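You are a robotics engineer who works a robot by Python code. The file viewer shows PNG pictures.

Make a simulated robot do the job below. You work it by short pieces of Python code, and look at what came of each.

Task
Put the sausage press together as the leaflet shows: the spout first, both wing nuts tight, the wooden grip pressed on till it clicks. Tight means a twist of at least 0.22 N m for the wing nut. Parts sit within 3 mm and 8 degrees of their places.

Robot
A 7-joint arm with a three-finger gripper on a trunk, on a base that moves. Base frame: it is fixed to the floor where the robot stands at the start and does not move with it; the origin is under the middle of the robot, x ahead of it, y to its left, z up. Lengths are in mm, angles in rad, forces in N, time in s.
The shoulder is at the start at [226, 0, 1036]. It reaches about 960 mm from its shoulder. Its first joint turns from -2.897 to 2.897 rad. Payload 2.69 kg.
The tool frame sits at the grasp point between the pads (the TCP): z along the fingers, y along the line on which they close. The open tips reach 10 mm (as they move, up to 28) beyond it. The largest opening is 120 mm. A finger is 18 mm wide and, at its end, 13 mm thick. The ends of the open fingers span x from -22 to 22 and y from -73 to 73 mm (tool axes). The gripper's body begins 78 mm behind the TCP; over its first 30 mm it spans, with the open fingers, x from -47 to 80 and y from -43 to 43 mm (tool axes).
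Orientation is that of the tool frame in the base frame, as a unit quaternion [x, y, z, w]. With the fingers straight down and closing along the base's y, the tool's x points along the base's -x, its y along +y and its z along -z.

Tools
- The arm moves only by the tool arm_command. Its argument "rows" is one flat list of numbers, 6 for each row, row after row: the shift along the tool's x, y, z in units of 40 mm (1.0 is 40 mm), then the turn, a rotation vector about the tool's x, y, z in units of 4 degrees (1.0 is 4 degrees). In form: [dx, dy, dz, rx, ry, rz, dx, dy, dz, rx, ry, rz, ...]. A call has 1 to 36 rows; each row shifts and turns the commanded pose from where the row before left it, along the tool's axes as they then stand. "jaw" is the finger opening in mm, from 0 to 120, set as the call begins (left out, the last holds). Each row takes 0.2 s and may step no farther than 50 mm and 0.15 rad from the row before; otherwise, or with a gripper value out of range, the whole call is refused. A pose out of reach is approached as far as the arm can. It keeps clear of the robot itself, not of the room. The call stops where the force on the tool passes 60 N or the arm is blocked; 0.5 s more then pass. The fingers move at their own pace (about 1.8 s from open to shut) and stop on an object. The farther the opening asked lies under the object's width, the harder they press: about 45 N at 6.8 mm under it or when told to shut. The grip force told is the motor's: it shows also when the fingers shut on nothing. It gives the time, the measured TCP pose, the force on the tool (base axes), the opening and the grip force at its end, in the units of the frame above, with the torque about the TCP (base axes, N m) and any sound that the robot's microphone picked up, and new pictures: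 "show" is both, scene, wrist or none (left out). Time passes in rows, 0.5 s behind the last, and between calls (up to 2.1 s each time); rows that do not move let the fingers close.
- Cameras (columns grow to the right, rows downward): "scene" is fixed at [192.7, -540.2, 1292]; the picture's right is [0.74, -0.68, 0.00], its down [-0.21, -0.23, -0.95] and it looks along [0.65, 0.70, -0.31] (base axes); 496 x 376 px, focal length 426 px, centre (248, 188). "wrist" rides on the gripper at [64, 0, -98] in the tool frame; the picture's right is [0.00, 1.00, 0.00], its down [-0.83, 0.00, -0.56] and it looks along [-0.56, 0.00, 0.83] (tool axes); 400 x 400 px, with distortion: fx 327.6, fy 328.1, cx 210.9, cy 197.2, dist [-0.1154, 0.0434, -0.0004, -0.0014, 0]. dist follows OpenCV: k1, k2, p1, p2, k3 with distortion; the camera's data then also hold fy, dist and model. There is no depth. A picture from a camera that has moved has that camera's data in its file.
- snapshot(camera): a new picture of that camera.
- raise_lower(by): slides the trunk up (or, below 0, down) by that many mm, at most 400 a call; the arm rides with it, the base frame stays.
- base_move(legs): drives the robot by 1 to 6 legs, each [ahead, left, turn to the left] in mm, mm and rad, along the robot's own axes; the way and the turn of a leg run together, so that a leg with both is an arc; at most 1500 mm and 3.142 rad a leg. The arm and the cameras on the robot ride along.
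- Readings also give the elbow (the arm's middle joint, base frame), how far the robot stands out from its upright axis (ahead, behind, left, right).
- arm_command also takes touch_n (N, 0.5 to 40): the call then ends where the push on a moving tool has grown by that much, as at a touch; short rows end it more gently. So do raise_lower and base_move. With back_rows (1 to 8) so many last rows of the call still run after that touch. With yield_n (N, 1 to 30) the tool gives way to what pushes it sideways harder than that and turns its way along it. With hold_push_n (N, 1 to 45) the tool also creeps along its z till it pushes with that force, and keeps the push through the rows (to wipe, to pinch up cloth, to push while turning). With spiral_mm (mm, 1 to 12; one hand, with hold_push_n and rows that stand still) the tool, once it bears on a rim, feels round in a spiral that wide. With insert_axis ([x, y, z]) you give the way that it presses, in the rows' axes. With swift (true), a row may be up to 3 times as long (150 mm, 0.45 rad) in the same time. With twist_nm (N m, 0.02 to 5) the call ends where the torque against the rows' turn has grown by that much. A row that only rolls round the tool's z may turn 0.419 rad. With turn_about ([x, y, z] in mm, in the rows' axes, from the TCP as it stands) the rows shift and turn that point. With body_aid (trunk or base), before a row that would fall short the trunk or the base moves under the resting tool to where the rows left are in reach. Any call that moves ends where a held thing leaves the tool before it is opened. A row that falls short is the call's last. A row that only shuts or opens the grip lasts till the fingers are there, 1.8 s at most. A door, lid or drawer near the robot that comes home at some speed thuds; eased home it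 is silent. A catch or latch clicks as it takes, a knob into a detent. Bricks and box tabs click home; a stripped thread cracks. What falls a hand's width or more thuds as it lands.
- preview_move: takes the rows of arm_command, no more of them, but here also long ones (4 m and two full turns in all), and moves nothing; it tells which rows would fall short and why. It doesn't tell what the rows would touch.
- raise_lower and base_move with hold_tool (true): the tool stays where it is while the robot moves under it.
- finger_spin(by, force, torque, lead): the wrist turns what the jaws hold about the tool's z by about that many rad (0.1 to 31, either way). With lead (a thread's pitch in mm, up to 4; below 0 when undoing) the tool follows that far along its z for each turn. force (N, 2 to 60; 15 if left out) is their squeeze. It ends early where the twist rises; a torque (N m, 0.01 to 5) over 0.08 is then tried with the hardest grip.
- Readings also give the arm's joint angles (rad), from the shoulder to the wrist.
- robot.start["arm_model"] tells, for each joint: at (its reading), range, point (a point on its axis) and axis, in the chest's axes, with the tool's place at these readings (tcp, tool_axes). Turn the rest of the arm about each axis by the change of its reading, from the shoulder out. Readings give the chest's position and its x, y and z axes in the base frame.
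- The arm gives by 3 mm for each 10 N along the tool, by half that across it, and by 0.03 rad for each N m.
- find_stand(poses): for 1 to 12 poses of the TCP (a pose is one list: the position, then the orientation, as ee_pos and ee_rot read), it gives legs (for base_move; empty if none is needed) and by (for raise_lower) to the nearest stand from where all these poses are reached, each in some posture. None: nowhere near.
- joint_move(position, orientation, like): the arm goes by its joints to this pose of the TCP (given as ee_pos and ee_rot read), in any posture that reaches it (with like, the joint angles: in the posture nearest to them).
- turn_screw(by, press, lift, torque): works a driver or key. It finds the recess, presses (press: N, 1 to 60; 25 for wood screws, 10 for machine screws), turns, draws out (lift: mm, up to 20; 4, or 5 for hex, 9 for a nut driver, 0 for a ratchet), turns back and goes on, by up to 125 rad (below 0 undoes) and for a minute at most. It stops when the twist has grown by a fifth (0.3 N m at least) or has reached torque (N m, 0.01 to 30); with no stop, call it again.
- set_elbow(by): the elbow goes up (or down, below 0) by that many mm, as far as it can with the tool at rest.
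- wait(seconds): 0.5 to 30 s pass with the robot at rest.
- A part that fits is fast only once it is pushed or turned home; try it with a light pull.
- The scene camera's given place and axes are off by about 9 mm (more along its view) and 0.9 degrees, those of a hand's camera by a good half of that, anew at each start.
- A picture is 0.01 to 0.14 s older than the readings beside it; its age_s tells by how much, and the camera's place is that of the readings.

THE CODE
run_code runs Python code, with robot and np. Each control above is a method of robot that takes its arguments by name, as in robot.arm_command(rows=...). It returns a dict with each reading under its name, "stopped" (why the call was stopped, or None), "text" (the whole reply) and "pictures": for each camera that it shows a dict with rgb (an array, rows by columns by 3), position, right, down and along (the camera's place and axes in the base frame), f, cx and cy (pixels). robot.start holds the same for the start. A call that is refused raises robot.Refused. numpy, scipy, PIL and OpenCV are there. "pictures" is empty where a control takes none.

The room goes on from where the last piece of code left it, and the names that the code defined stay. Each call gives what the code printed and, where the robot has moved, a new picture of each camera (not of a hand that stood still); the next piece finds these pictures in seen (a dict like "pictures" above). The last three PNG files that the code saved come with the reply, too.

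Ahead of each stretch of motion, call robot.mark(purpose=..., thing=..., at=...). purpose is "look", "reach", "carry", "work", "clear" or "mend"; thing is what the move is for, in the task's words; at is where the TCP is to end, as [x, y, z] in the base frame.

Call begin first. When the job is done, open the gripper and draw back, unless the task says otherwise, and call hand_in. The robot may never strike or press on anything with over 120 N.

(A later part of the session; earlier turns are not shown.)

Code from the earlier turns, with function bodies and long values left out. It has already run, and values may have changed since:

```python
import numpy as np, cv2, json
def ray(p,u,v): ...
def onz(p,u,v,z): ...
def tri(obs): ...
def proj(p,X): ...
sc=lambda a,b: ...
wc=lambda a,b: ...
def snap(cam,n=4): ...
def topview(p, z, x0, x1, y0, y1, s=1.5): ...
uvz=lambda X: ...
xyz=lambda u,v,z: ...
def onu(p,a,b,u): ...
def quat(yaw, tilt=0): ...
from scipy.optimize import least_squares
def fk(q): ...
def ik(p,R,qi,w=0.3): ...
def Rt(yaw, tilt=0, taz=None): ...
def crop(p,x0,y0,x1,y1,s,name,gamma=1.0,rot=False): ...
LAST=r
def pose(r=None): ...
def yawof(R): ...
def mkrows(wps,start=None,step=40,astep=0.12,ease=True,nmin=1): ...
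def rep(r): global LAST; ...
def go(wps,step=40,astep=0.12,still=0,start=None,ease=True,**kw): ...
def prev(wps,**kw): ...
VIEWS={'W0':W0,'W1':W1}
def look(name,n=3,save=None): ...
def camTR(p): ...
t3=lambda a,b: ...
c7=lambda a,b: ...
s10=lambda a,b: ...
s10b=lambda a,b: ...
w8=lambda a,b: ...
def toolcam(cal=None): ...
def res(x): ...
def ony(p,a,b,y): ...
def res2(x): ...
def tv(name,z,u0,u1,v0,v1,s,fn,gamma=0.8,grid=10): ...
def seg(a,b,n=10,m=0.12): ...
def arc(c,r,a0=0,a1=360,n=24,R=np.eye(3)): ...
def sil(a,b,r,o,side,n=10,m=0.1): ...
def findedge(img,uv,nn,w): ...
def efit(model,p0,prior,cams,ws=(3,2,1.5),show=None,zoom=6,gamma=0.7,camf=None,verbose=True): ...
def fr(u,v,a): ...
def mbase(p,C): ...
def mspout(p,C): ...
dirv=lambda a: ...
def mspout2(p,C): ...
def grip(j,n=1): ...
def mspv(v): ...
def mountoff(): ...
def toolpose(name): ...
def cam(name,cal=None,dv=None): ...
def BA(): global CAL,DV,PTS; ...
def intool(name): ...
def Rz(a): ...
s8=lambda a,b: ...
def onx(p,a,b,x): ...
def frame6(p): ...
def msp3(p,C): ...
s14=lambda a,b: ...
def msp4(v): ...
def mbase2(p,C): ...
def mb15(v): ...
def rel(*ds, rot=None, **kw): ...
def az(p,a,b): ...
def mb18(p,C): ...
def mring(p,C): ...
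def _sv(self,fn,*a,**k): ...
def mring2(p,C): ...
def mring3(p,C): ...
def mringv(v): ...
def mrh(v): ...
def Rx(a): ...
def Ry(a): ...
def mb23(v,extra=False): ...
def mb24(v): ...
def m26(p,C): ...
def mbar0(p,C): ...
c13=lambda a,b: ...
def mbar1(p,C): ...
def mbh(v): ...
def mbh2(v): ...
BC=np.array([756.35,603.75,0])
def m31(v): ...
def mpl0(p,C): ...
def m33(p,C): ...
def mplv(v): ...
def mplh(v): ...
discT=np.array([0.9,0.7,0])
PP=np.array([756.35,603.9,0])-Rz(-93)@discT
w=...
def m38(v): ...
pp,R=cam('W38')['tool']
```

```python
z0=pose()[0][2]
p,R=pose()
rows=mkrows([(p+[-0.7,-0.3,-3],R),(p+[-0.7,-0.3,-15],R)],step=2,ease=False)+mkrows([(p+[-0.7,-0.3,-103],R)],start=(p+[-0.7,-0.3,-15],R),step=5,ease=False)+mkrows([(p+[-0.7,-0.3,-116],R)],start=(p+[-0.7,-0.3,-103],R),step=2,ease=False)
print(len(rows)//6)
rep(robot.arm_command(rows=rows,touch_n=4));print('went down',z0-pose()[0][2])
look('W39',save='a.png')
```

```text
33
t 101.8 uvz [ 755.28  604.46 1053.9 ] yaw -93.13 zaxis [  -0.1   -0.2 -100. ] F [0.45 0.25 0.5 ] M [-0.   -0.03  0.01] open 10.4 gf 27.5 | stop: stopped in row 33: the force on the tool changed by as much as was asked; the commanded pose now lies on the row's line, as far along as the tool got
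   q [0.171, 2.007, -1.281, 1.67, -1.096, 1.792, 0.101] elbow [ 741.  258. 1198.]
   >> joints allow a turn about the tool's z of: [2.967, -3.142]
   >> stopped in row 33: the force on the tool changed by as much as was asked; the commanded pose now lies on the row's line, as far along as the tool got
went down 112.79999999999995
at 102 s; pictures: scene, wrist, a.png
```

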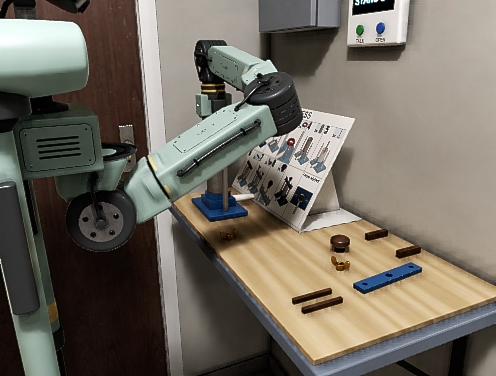

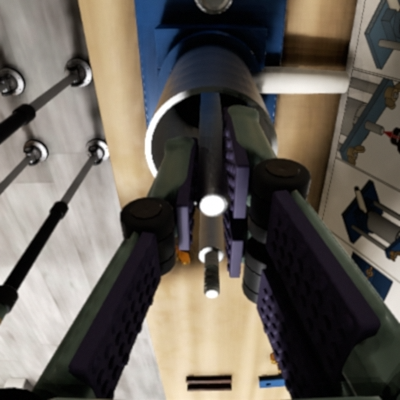

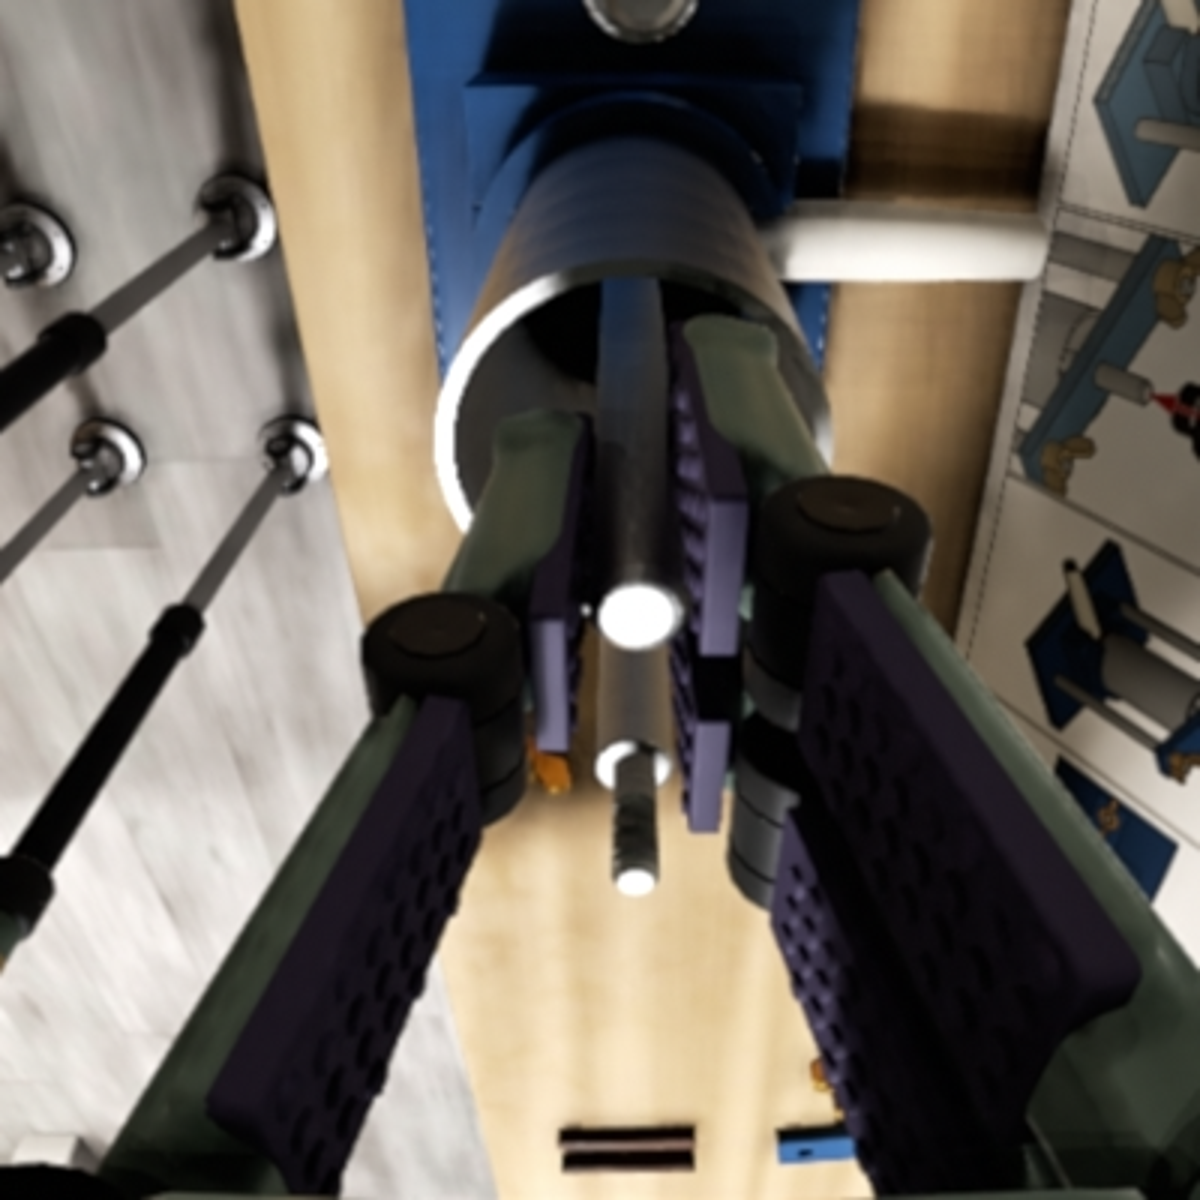

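```python
robot.mark(purpose='clear',thing='plunger',at=list(xyz(756,604,1105)))
rep(robot.arm_command(rows=[0.]*6*2,jaw=30))
go([((756,606,1105),Rt(-93))],step=22,jaw=46);look('W40',save='a.png')
GB=np.array([895.3,86.9,0]);yb=4.3-180
w=[((765,560,1110),Rt(-97)),((830,320,1070),Rt(-135)),((885,120,990),Rt(-170)),(GB+[0,0,960],Rt(yb)),(GB+[0,0,935],Rt(yb))]
prev(w)
robot.mark(purpose='reach',thing='cross bar',at=list(xyz(GB[0],GB[1],901)))
go(w);look('W41',save='b.png')
```

```text
t 102.7 uvz [ 755.28  604.46 1053.9 ] yaw -93.13 zaxis [  -0.1   -0.2 -100. ] F [-0.13 -0.25  0.4 ] M [ 0.03 -0.01  0.02] open 30.0 gf 0.0 | stop: None
   q [0.171, 2.007, -1.281, 1.67, -1.096, 1.792, 0.101] elbow [ 741.  258. 1198.]
   >> mean force: [0.06, -0.04, -0.26]
   >> joints allow a turn about the tool's z of: [2.967, -3.142]
t 103.9 uvz [ 755.75  606.28 1105.7 ] yaw -93.13 zaxis [  -0.1   -0.2 -100. ] F [0.1  0.35 0.8 ] M [-0.03  0.    0.  ] open 45.8 gf 0.0 | stop: None
   q [0.138, 2.072, -1.237, 1.553, -1.049, 1.873, 0.066] elbow [ 729.  269. 1216.]
   >> joints allow a turn about the tool's z of: [2.967, -3.142]
every row is in reach
t 107.6 uvz [896.72  87.71 933.5 ] yaw -175.56 zaxis [  -0.     0.2 -100. ] F [ 0.69 -0.52  0.2 ] M [-0.02  0.04 -0.01] open 45.8 gf 0.1 | stop: None
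   q [1.243, 1.787, -1.424, 1.682, -1.337, 1.688, 0.389] elbow [ 562.  -40. 1118.]
   >> joints allow a turn about the tool's z of: [2.618, -3.316]
at 108 s; pictures: scene, wrist, a.png, b.png
```

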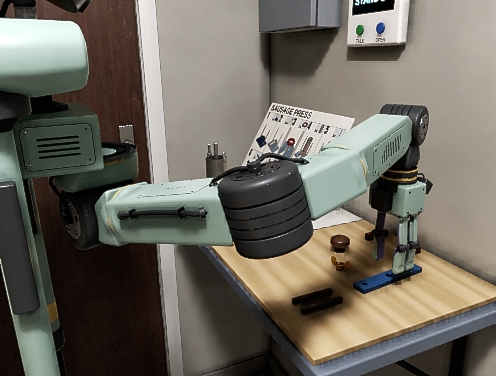

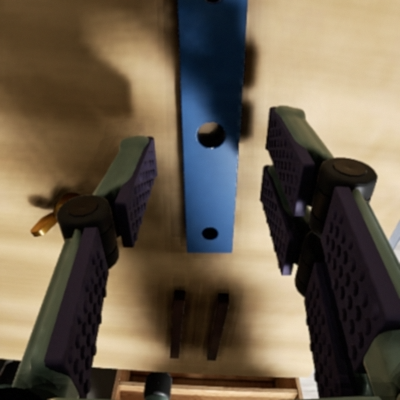

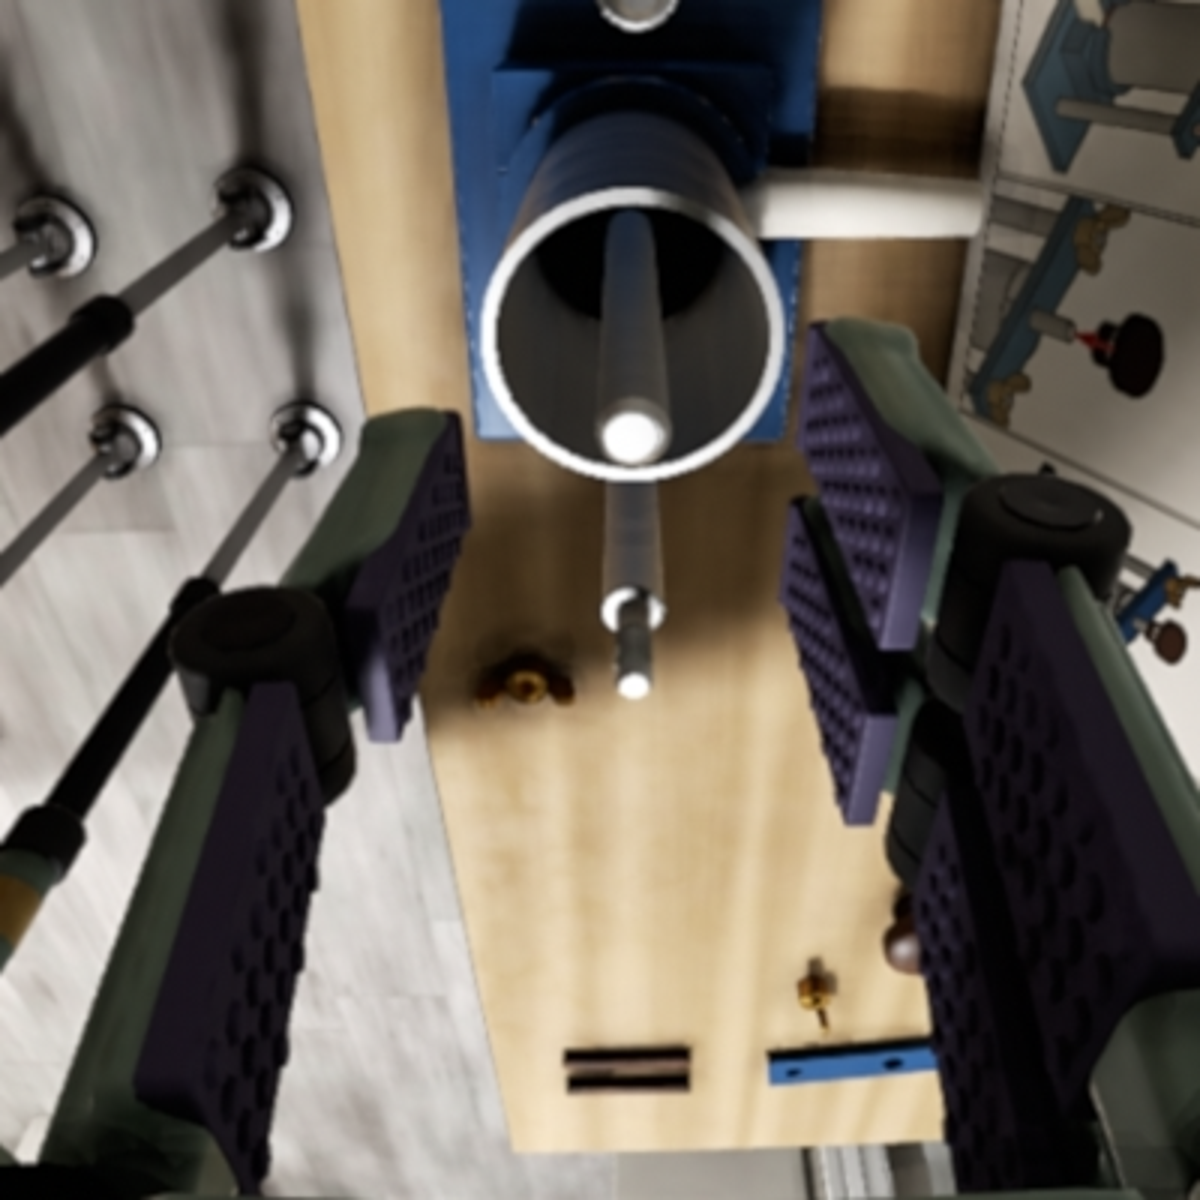

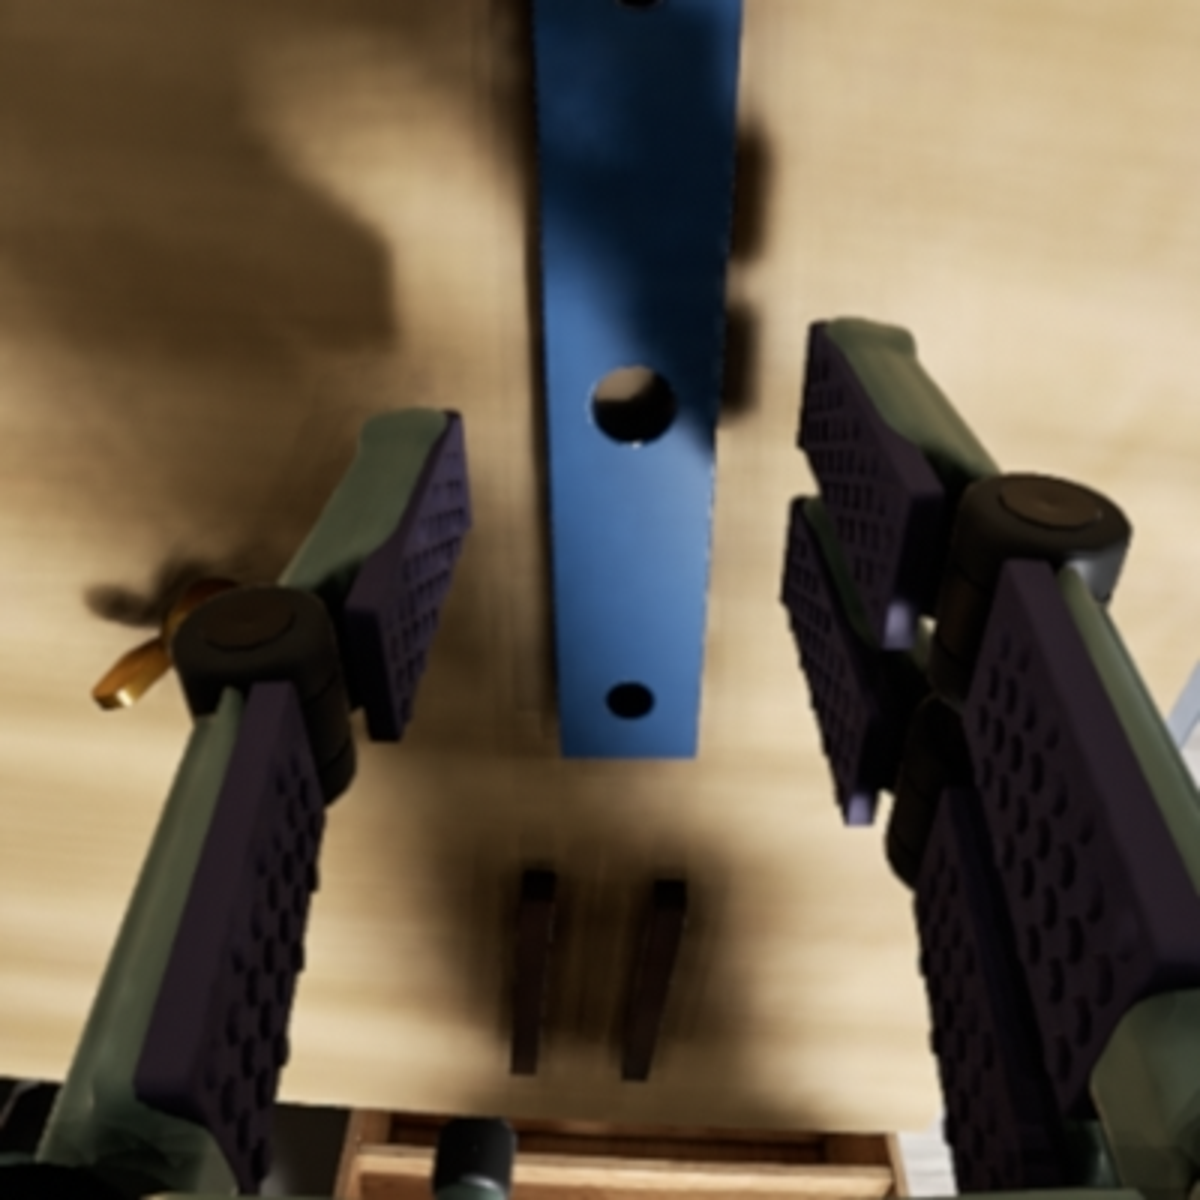

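```python
def mbarv(v):
    def m(p,C):
        F,R=frame6(p);w=p['w']
        return [(v,arc(F(0,0,0),p['rc'],-120,120,16,R)),(v,arc(F(p['d'],0,0),p['rh'],0,360,16,R)),(v,seg(F(XR[0],w,0),F(XR[1],w,0),8)),(v,seg(F(XR[0],-w,0),F(XR[1],-w,0),8)),(v,seg(F(40,w,0),F(p['L'],w,0),8)),(v,seg(F(40,-w,0),F(p['L'],-w,0),8)),(v,seg(F(p['L'],-w,0),F(p['L'],w,0),8))]
    return m
XR=(-55,-10)
def mbar_all(p,C):
    F,R=frame6(p);E=mbarv('W41')(p,C)
    for v,xs in (('W4',(0,1)),('W8',(0,1)),('W3',(-1,1)),('W9',(-1,))):
        for k in xs:
            E.append((v,arc(F(k*p['d'],0,0),p['rh'] if k else p['rc'],0,360,12,R)))
    return E
BAR=efit(mbar_all,dict(u=895.3,v=86.9,z=880.5,a=yb,w=14,L=78,d=62,rc=7,rh=4.7),{},{v:cam(v) for v in ('W41','W4','W8','W3','W9')},ws=(4,3,2),show='c.png')
o=efit(mbarv('W41'),BAR,{'z':0.3},{'W41':cam('W41')},ws=(3,2))
pp,R=cam('W41')['tool'];print(pp,R[:,2]*1000,yawof(R))
d=np.array([o['u'],o['v'],0])-pp*[1,1,0];print(d)
rel(d+[0,0,-10],d+[0,0,905-pp[2]],step=10,jaw=38,rot=Rz(o['a']-yawof(R)),touch_n=4)
if not LAST['stopped']: rel([0,0,-9],step=1.5,ease=False,touch_n=3)
```

```text
u=894.93(0.05) v=86.95(0.03) z=881.06(0.16) a=-175.73(0.03) w=13.99(0.04) L=78.32(0.17) d=62.11(0.08) rc=6.85(0.04) rh=4.58(0.05) | rms px 0.43
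u=894.65(0.16) v=86.90(0.03) z=881.06(0.30) a=-175.78(0.04) w=13.99(0.04) L=78.04(0.21) d=62.41(0.18) rc=6.87(0.06) rh=4.69(0.05) | rms px 0.23
[896.08  87.58 932.95] [   -0.91     2.26 -1000.  ] -175.54261512954344
[-1.43 -0.68  0.  ]
t 109.2 uvz [896.19  86.39 905.  ] yaw -175.56 zaxis [  -0.     0.2 -100. ] F [-0.06  0.19 -0.3 ] M [ 0.03  0.01 -0.03] open 37.8 gf 0.1 | stop: None
   q [1.25, 1.754, -1.461, 1.707, -1.374, 1.653, 0.394] elbow [ 559.  -47. 1104.]
   >> joints allow a turn about the tool's z of: [2.618, -3.316]
t 110.9 uvz [894.49  86.48 900.5 ] yaw -176.13 zaxis [   0.    -0.2 -100. ] F [-0.41  0.29  0.2 ] M [-0.01 -0.01  0.01] open 37.8 gf 0.1 | stop: stopped in row 6: the force on the tool changed by as much as was asked; the commanded pose now lies on the row's line, as far along as the tool got
   q [1.251, 1.749, -1.47, 1.712, -1.379, 1.644, 0.405] elbow [ 561.  -45. 1101.]
   >> joints allow a turn about the tool's z of: [2.618, -3.316]
   >> stopped in row 6: the force on the tool changed by as much as was asked; the commanded pose now lies on the row's line, as far along as the tool got
at 111 s; pictures: scene, wrist, c.png
```

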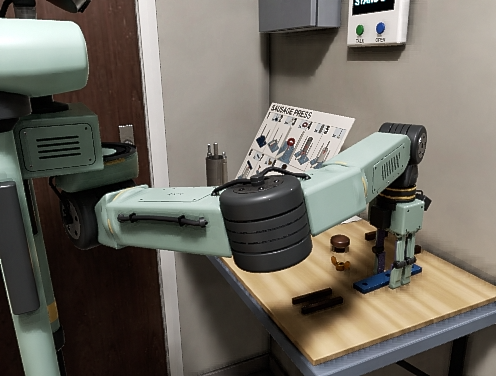

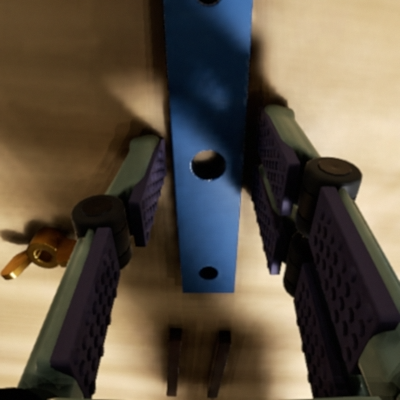

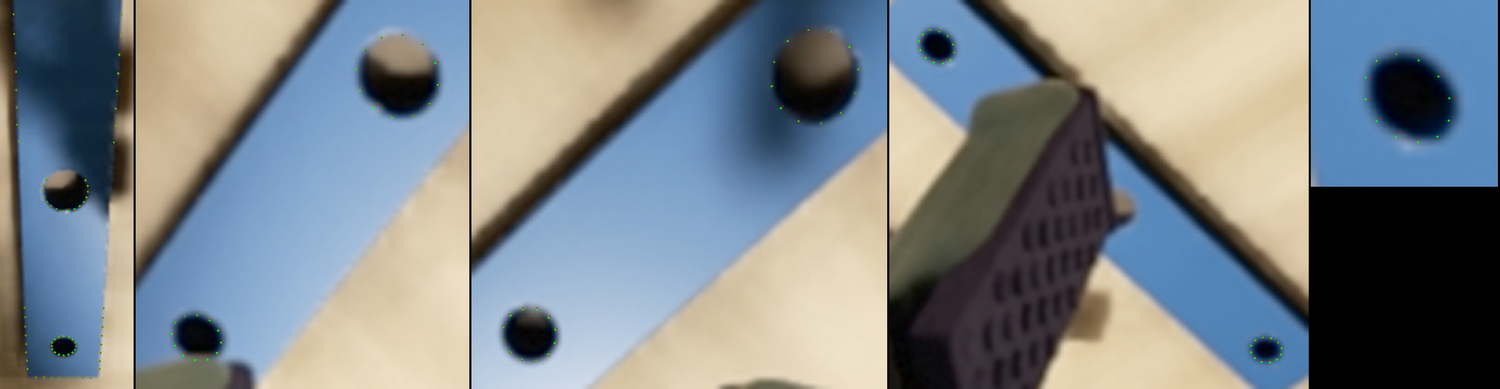

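```python
rep(robot.arm_command(rows=[0,0,-0.9/40,0,0,0]+[0]*6*3,jaw=23));look('W42')
robot.mark(purpose='carry',thing='cross bar',at=list(xyz(756,604,1051)))
rel([0,0,10],[-2,4,35],step=9,still=2);look('W43',save='a.png')
XR=(-55,-28)
for v in ('W42','W43'):
    HBAR=efit(mbarv(v),dict(u=0,v=0,z=-20,a=0,pitch=0,roll=0,w=14,L=78.2,d=62.15,rc=6.87,rh=4.65),{'z':1.5,'w':0.05,'L':0.1,'d':0.05,'rc':0.05,'rh':0.05,'pitch':1,'roll':0.3},{v:intool(v)},ws=(5,3,2),show='c.png')
```

```text
t 112.9 uvz [894.52  86.39 900.5 ] yaw -176.13 zaxis [   0.    0. -100.] F [-0.54 -0.28 -0.9 ] M [ 0.03 -0.01  0.05] open 27.9 gf 26.4 | stop: None
   q [1.253, 1.749, -1.468, 1.712, -1.379, 1.644, 0.405] elbow [ 561.  -45. 1101.]
   >> mean force: [-0.12, 0.26, -0.06]
   >> joints allow a turn about the tool's z of: [2.618, -3.316]
t 115.0 uvz [893.97  90.41 935.7 ] yaw -176.13 zaxis [   0.    0. -100.] F [ 1.   -0.52 -2.6 ] M [ 0.01 -0.04  0.  ] open 27.9 gf 26.7 | stop: None
   q [1.246, 1.794, -1.421, 1.691, -1.328, 1.688, 0.405] elbow [ 561.  -42. 1119.]
   >> mean force: [-0.08, 0.46, -2.64]
   >> joints allow a turn about the tool's z of: [2.618, -3.316]
u=0.30(0.25) v=-0.09(0.03) z=-19.18(0.39) a=0.06(0.03) pitch=0.31(0.18) roll=0.10(0.29) w=13.97(0.05) L=78.01(0.16) d=62.20(0.08) rc=6.73(0.06) rh=4.71(0.05) | rms px 0.37
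u=0.63(0.26) v=-0.00(0.02) z=-19.97(0.41) a=0.06(0.03) pitch=-0.30(0.18) roll=-0.19(0.33) w=13.95(0.05) L=78.22(0.09) d=62.15(0.05) rc=6.86(0.04) rh=4.71(0.05) | rms px 0.24
at 115 s; pictures: scene, wrist, a.png, c.png
```

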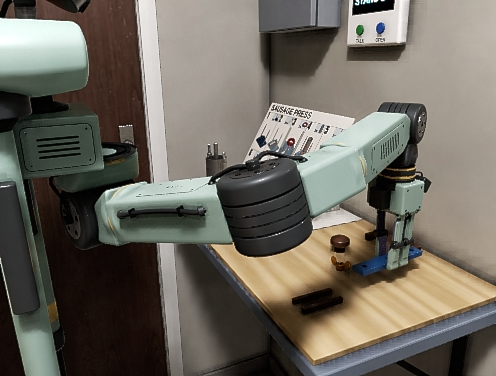

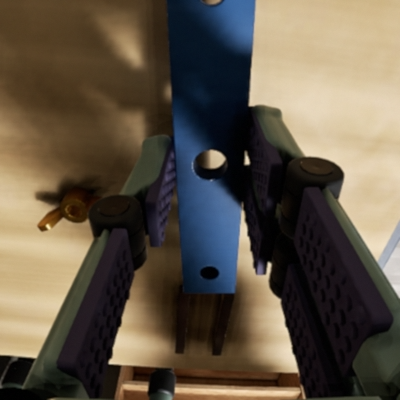

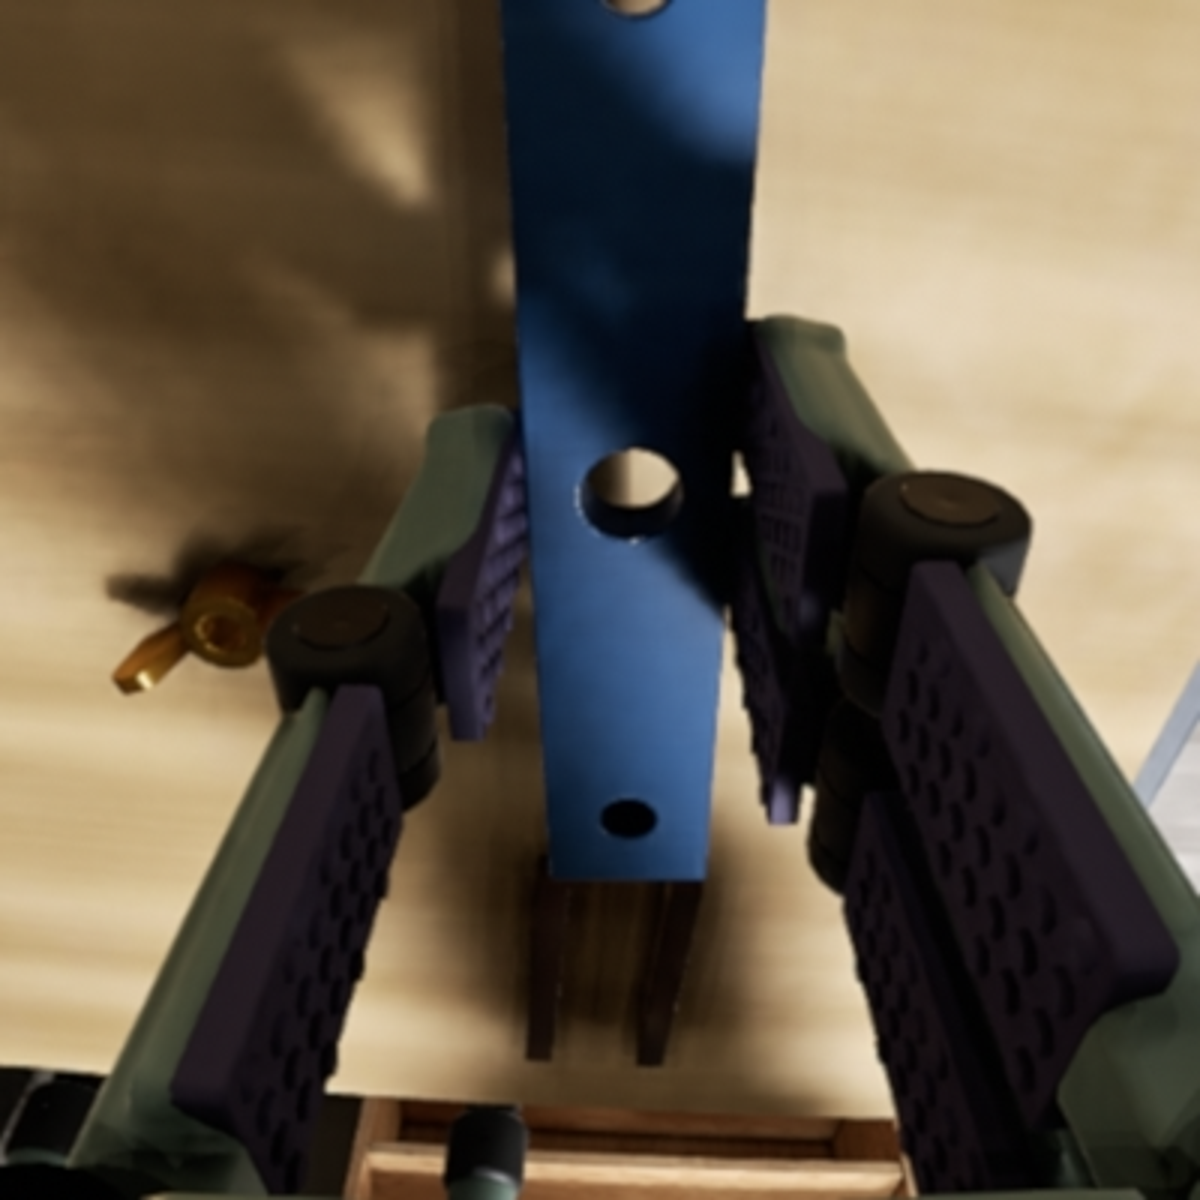

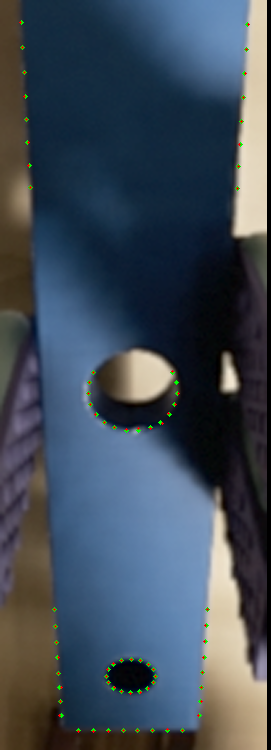

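```python
def mtop(v,rod=True):
    def m(p,C):
        F,R=fr(p['u'],p['v'],p['a']);o=C[v]['position'];d=62.1
        E=[(v,arc(F(0,-d,p['zt']),p['rt'],0,360,12,R)),(v,arc(F(0,-d,p['zsh']),6.95,-40,50,8,R)),(v,arc(F(0,-d,p['zsh']),6.95,130,220,8,R)),(v,arc(F(0,d,p['zsh']),6.95,215,325,10,R)),
           (v,arc(F(p['bx'],p['by'],p['zb']),28.95,30,150,14,R)),(v,arc(F(p['bx'],p['by'],p['zb']),26.2,0,360,24,R))]
        if rod: E+=[(v,arc(F(p['rx'],p['ry'],p['zr']),4.5,0,360,14,R))]
        return E
    return m
P0=dict(u=756.3,v=603.8,a=-2.9,zt=1048,rt=3.2,zsh=1022,bx=0,by=0,zb=1021.7,rx=0,ry=0,zr=1060)
PR={'zb':0.3,'zr':0.5,'bx':0.4,'by':0.4,'zsh':2,'zt':2,'rt':0.3}
TOP=efit(mtop('W40'),P0,PR,{'W40':cam('W40')},ws=(4,3,2),show='c.png')
o=efit(mtop('W33',False),P0,PR,{'W33':cam('W33')},ws=(4,3,2))
yw=-92.95
PB=BC-Rz(yw)@[0.45,0,0]
w=[((885,130,1000),Rt(-168)),((840,300,1090),Rt(-130)),((785,480,1112),Rt(-100)),(PB+[2,-25,1110],Rt(yw)),(PB+[0,0,1104],Rt(yw)),(PB+[0,0,1093],Rt(yw))]
prev(w,step=30)
go(w,step=30,astep=0.1,still=1);look('W44',save='a.png')
```

```text
u=756.78(0.06) v=602.56(0.07) a=-3.06(0.05) zt=1047.22(0.16) rt=3.09(0.08) zsh=1021.24(0.27) bx=-0.29(0.07) by=0.91(0.09) zb=1021.59(0.20) rx=-0.68(0.10) ry=-0.56(0.26) zr=1059.95(0.49) | rms px 0.31
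u=756.65(0.07) v=603.28(0.05) a=-3.11(0.06) zt=1046.99(0.12) rt=3.14(0.08) zsh=1020.73(0.19) bx=-0.30(0.08) by=0.79(0.08) zb=1021.21(0.18) rx=0.00(10.00) ry=0.00(10.00) zr=1060.00(0.50) | rms px 0.28
every row is in reach
t 119.9 uvz [ 753.31  603.72 1093.6 ] yaw -92.87 zaxis [   0.    0. -100.] F [-0.03  0.1  -2.7 ] M [-0.01  0.01  0.01] open 27.9 gf 27.0 | stop: None
   q [0.161, 2.061, -1.246, 1.602, -1.051, 1.84, 0.072] elbow [ 733.  263. 1218.]
   >> joints allow a turn about the tool's z of: [2.967, -3.142]
at 120 s; pictures: scene, wrist, c.png, a.png
```

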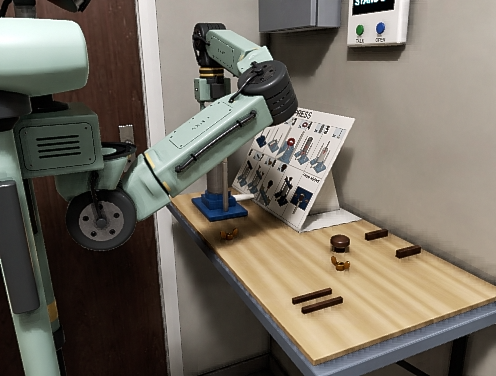

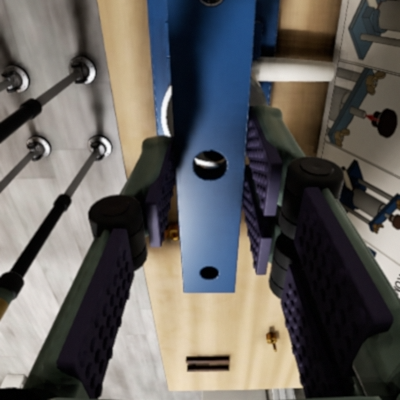

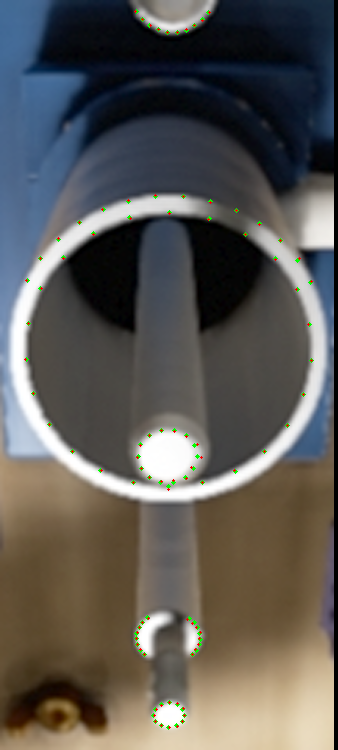

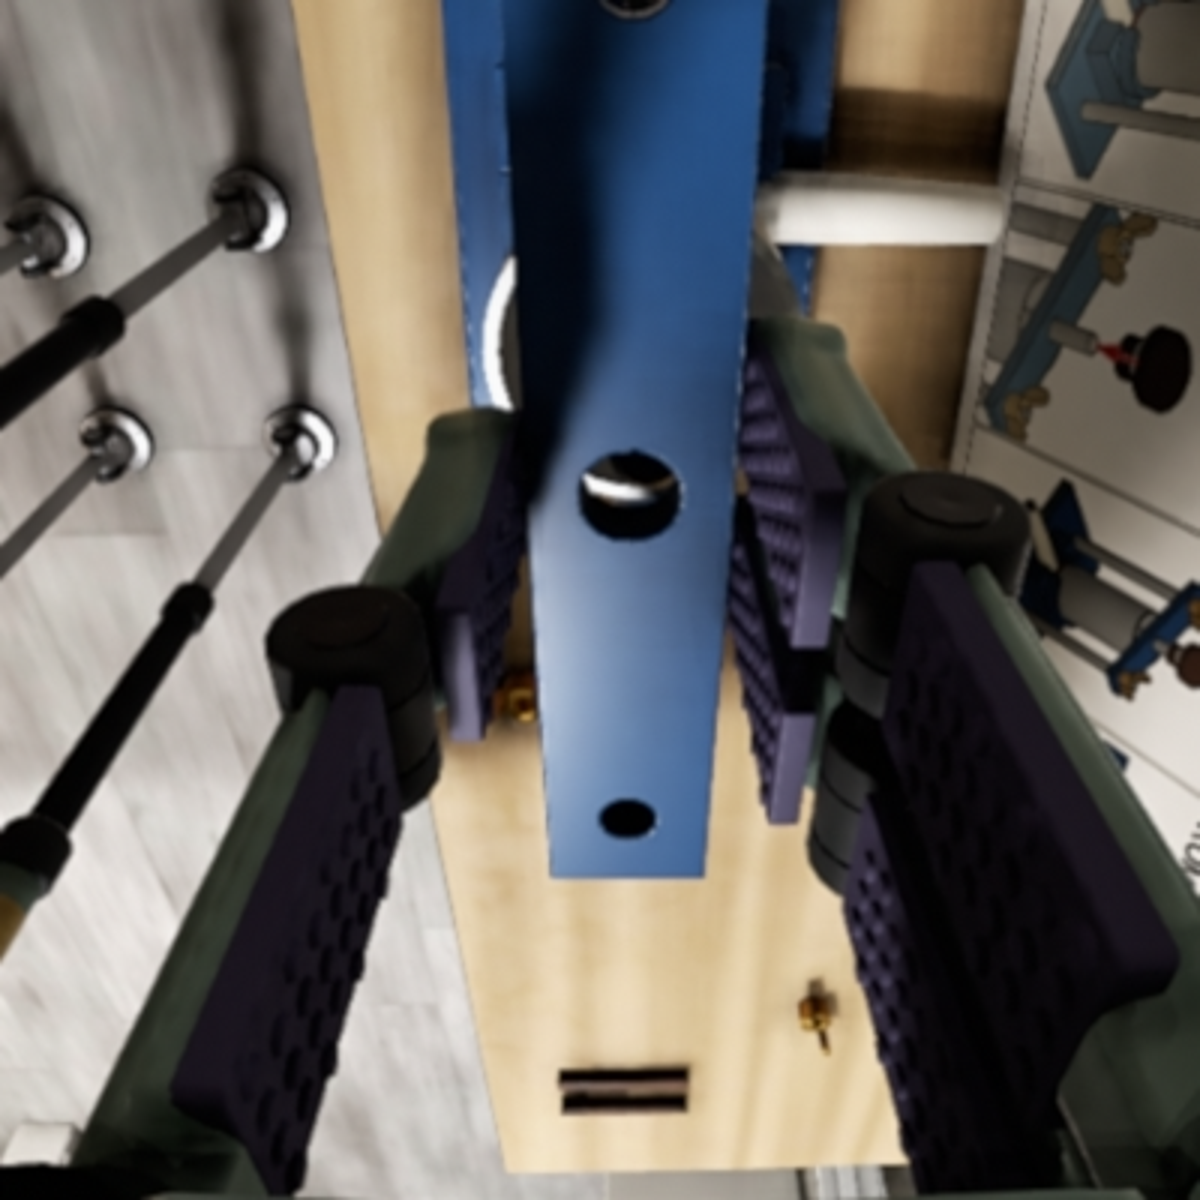

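```python
crop(VIEWS['W44'],140,0,290,200,7,'a.png',0.6)
# leaflet plane from two views
lp=[tri([(cam('W40'),*t3(*a)),(cam('W38'),*t3(*b))])[0] for a,b in [((1135,355),(1055,288)),((1165,642),(1092,538)),((1052,325),(990,265))]];print(lp)
def lk(a,b,pts,init,win=15):
    g=lambda v:cv2.GaussianBlur(cv2.cvtColor(VIEWS[v]['rgb'],cv2.COLOR_RGB2GRAY).astype(np.float32),(0,0),0.6)
    A,B=g(a),g(b);out=[]
    for p,q in zip(pts,init):
        x,y=int(p[0]),int(p[1]);t=A[max(y-win,0):y+win,max(x-win,0):x+win];ox,oy=max(x-win,0),max(y-win,0)
        W=np.float32([[1,0,ox+q[0]-p[0]],[0,1,oy+q[1]-p[1]]])
        try:
            c,W=cv2.findTransformECC(t,B,W,cv2.MOTION_AFFINE,(3,100,1e-6),None,1)
            out.append((W@[p[0]-0.5-ox,p[1]-0.5-oy,1]+0.5,c))
        except cv2.error: out.append((np.array(q),0))
    return out
C40=cam('W40')
def onleaf(C,a,b):
    o,d=ray(C,a,b);n=np.array([np.cos(np.radians(LT)),0,-np.sin(np.radians(LT))]);return o+d*((L0-o)@n)/(d@n)
L0=np.array([onz(C40,*t3(965,300),872)[0],600,872]);LT=np.mean([np.degrees(np.arctan2(q[0]-L0[0],q[2]-872)) for q in lp]);print(L0,LT)
F3=[onz(C40,*t3(567,1070),878),onz(C40,*t3(688,1070),878),onz(C40,*t3(815,992),882),onleaf(C40,*t3(1125,355)),onleaf(C40,*t3(1100,235)),onleaf(C40,*t3(1075,110)),onleaf(C40,*t3(1055,325)),onz(C40,*t3(255,208),20),onz(C40,*t3(305,438),20),onz(C40,*t3(120,440),20),onz(C40,*t3(975,205),897),onz(C40,*t3(515,1150),872)]
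p40=[proj(C40,X)[0] for X in F3];p44=[proj(cam('W44'),X)[0] for X in F3]
tr=lk('W40','W44',p40,p44,12)
for a,b in zip(p44,tr): print(a,b[0]-a,round(b[1],3))
def mj(p,C):
    F,R=fr(TOP['u'],TOP['v'],TOP['a']);E=[]
    for v in ('W40','W44'):
        o=C[v]['position'];c=F(p['bx'],p['by'],1021.6)
        E+=[(v,arc(c,28.95,160,195,10,R)),(v,arc(c,26.2,168,195,8,R)),(v,arc(c,p['rf'],262,278,5,R)),(v,seg(F(-p['p1'],10,886),F(-p['p1'],75,886),10)),(v,seg(F(p['p2'],30,886),F(p['p2'],75,886),8)),
            (v,sil(F(62,p['sy'],898),F(100,p['sy2'],898),p['sr'],o,-1,8)),(v,sil(F(62,p['sy'],898),F(100,p['sy2'],898),p['sr'],o,1,8))]
    return E
JJ=efit(mj,dict(bx=TOP['bx'],by=TOP['by'],rf=26.2,p1=55,p2=55,sy=0.5,sy2=0.5,sr=9,du=0,dv=0,dz=0,r1=0,r2=0,r3=0),dict(bx=0.1,by=0.1,du=1.5,dv=1.5,dz=1,r1=3,r2=3,r3=3),{v:cam(v) for v in ('W40','W44')},
   camf=lambda p:{'W40':C40,'W44':cam('W44',None,{'W44':np.array([p[k] for k in ('du','dv','dz','r1','r2','r3')])})},ws=(4,3,2),show='c.png')
def f(x):
    C=cam('W44',None,{'W44':x})
    return np.r_[np.concatenate([(proj(C,X)[0]-t[0])/0.2*(t[1]>0.9) for X,t in zip(F3,tr)]),x[:3]/1.5,x[3:]/4]
so=least_squares(f,np.zeros(6),loss='soft_l1');print(so.x,so.fun.round(1))
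print(cam('W44')['tool'][0])
```

```text
[array([895.71, 567.83, 946.65]), array([916.96, 482.54, 967.78]), array([881.87, 567.83, 920.01])]
[870.25 600.   872.  ] 19.47986562375068
[188.07 363.16] [-0.8   0.27] 0.998
[229.19 363.23] [-0.61  0.39] 0.999
[272.71 337.33] [-0.81  0.53] 0.997
[384.18 122.36] [-0.78  0.53] 0.998
[375.77  80.73] [-0.78  0.73] 0.997
[367.36  37.35] [-0.43  0.57] 0.995
[359.28 111.68] [-0.57  0.63] 0.999
[83.58 69.64] [-0.22  0.21] 0.993
[100.05 147.13] [-0.23  0.16] 0.993
[ 37.68 147.48] [-0.23 -0.12] 0.983
[331.96  70.03] [-0.51  0.45] 0.998
[170.15 389.64] [-1.12 -0.39] 0.908
bx=-0.36(0.05) by=0.88(0.09) rf=26.42(0.13) p1=54.76(0.11) p2=56.75(0.16) sy=0.80(0.25) sy2=0.36(0.26) sr=9.16(0.07) du=0.38(0.18) dv=-0.25(0.44) dz=0.28(0.57) r1=2.50(2.68) r2=0.53(1.24) r3=1.98(3.08) | rms px 0.33
[0.47 0.01 0.12 1.14 0.44 2.22] [-0.1  0.  -1.  -0.2  0.1 -0.6  0.3  0.2  0.7 -0.6 -0.6  0.4 -0.3 -0.4  0.7 -0.7 -0.2 -0.4 -0.2  0.4 -0.1  0.4  1.2  3.4  0.3  0.   0.1  0.3  0.1
  0.6]
[ 753.37  603.84 1093.33]
at 120 s; pictures: a.png, c.png
```

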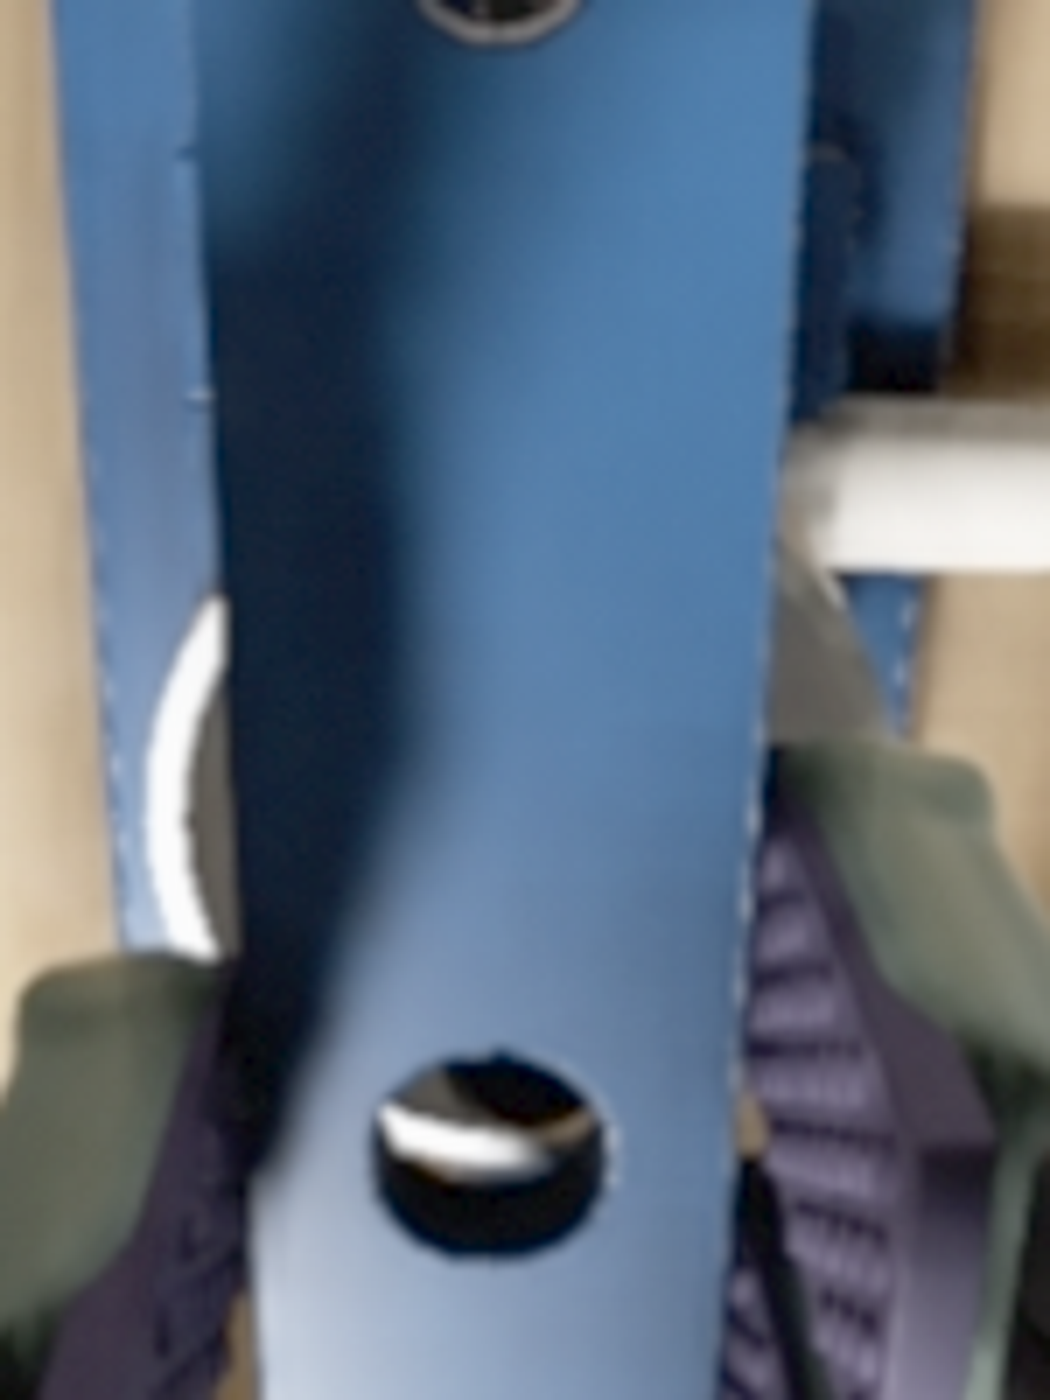

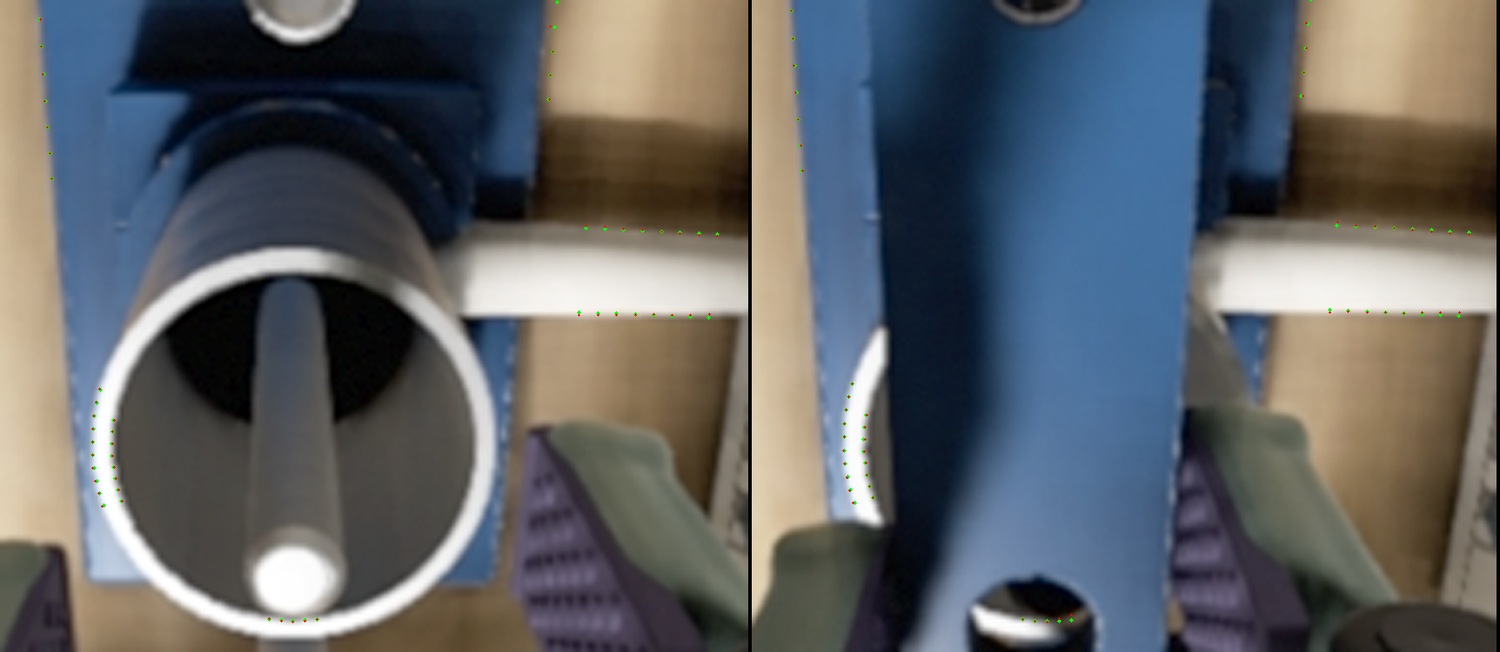

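```python
p,R=pose();R2=Rz(-0.3)@R;d=np.array([2.75,-0.9,0])
rows=mkrows([(p+d+[0,0,-2],R2)],step=2,ease=False)+mkrows([(p+d+[0,0,-13],R2)],start=(p+d+[0,0,-2],R2),step=2,ease=False)
rep(robot.arm_command(rows=rows,touch_n=3));look('W45');crop(VIEWS['W45'],140,0,290,300,4.5,'a.png',0.6)
```

```text
t 121.9 uvz [ 755.69  604.17 1080.2 ] yaw -92.71 zaxis [   0.    0. -100.] F [ 0.06  0.13 -2.7 ] M [ 0.02  0.01 -0.01] open 27.9 gf 27.1 | stop: None
   q [0.171, 2.046, -1.258, 1.625, -1.065, 1.82, 0.072] elbow [ 732.  259. 1206.]
   >> joints allow a turn about the tool's z of: [2.967, -3.142]
at 122 s; pictures: scene, wrist, a.png
```

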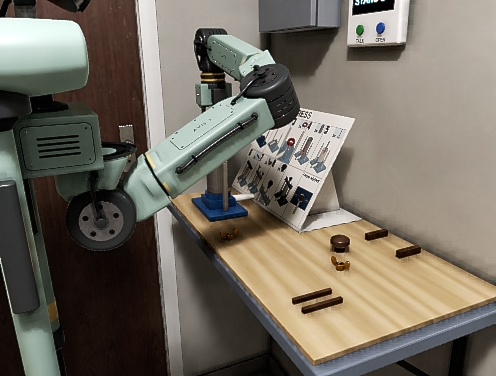

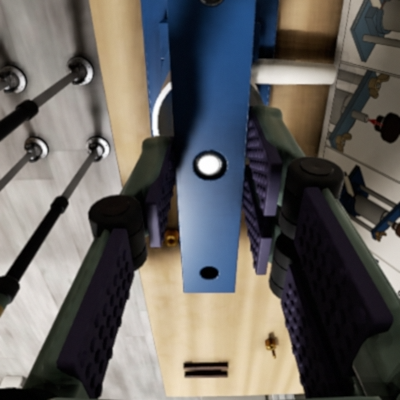

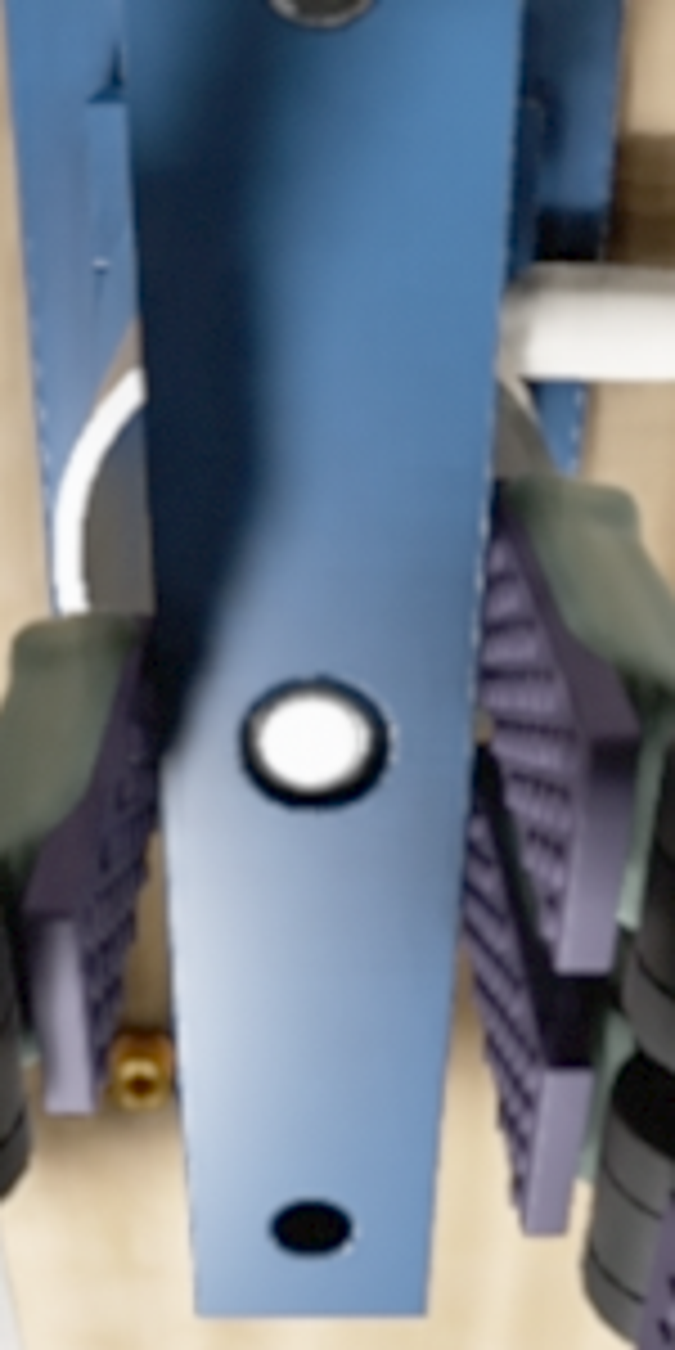

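```python
rel([0.15,-0.1,-2],[0.15,-0.1,-35],step=2,ease=False,touch_n=4);look('W46',save='a.png')
```

```text
t 126.1 uvz [ 757.01  603.64 1050.4 ] yaw -92.71 zaxis [   0.    0. -100.] F [-0.88  0.14 -2.4 ] M [ 0.04  0.02 -0.02] open 27.9 gf 26.2 | stop: stopped in row 18: the force on the tool changed by as much as was asked; the commanded pose now lies on the row's line, as far along as the tool got
   q [0.185, 2.009, -1.288, 1.686, -1.094, 1.773, 0.089] elbow [ 742.  252. 1198.]
   >> joints allow a turn about the tool's z of: [2.967, -3.142]
   >> stopped in row 18: the force on the tool changed by as much as was asked; the commanded pose now lies on the row's line, as far along as the tool got
at 126 s; pictures: scene, wrist, a.png
```

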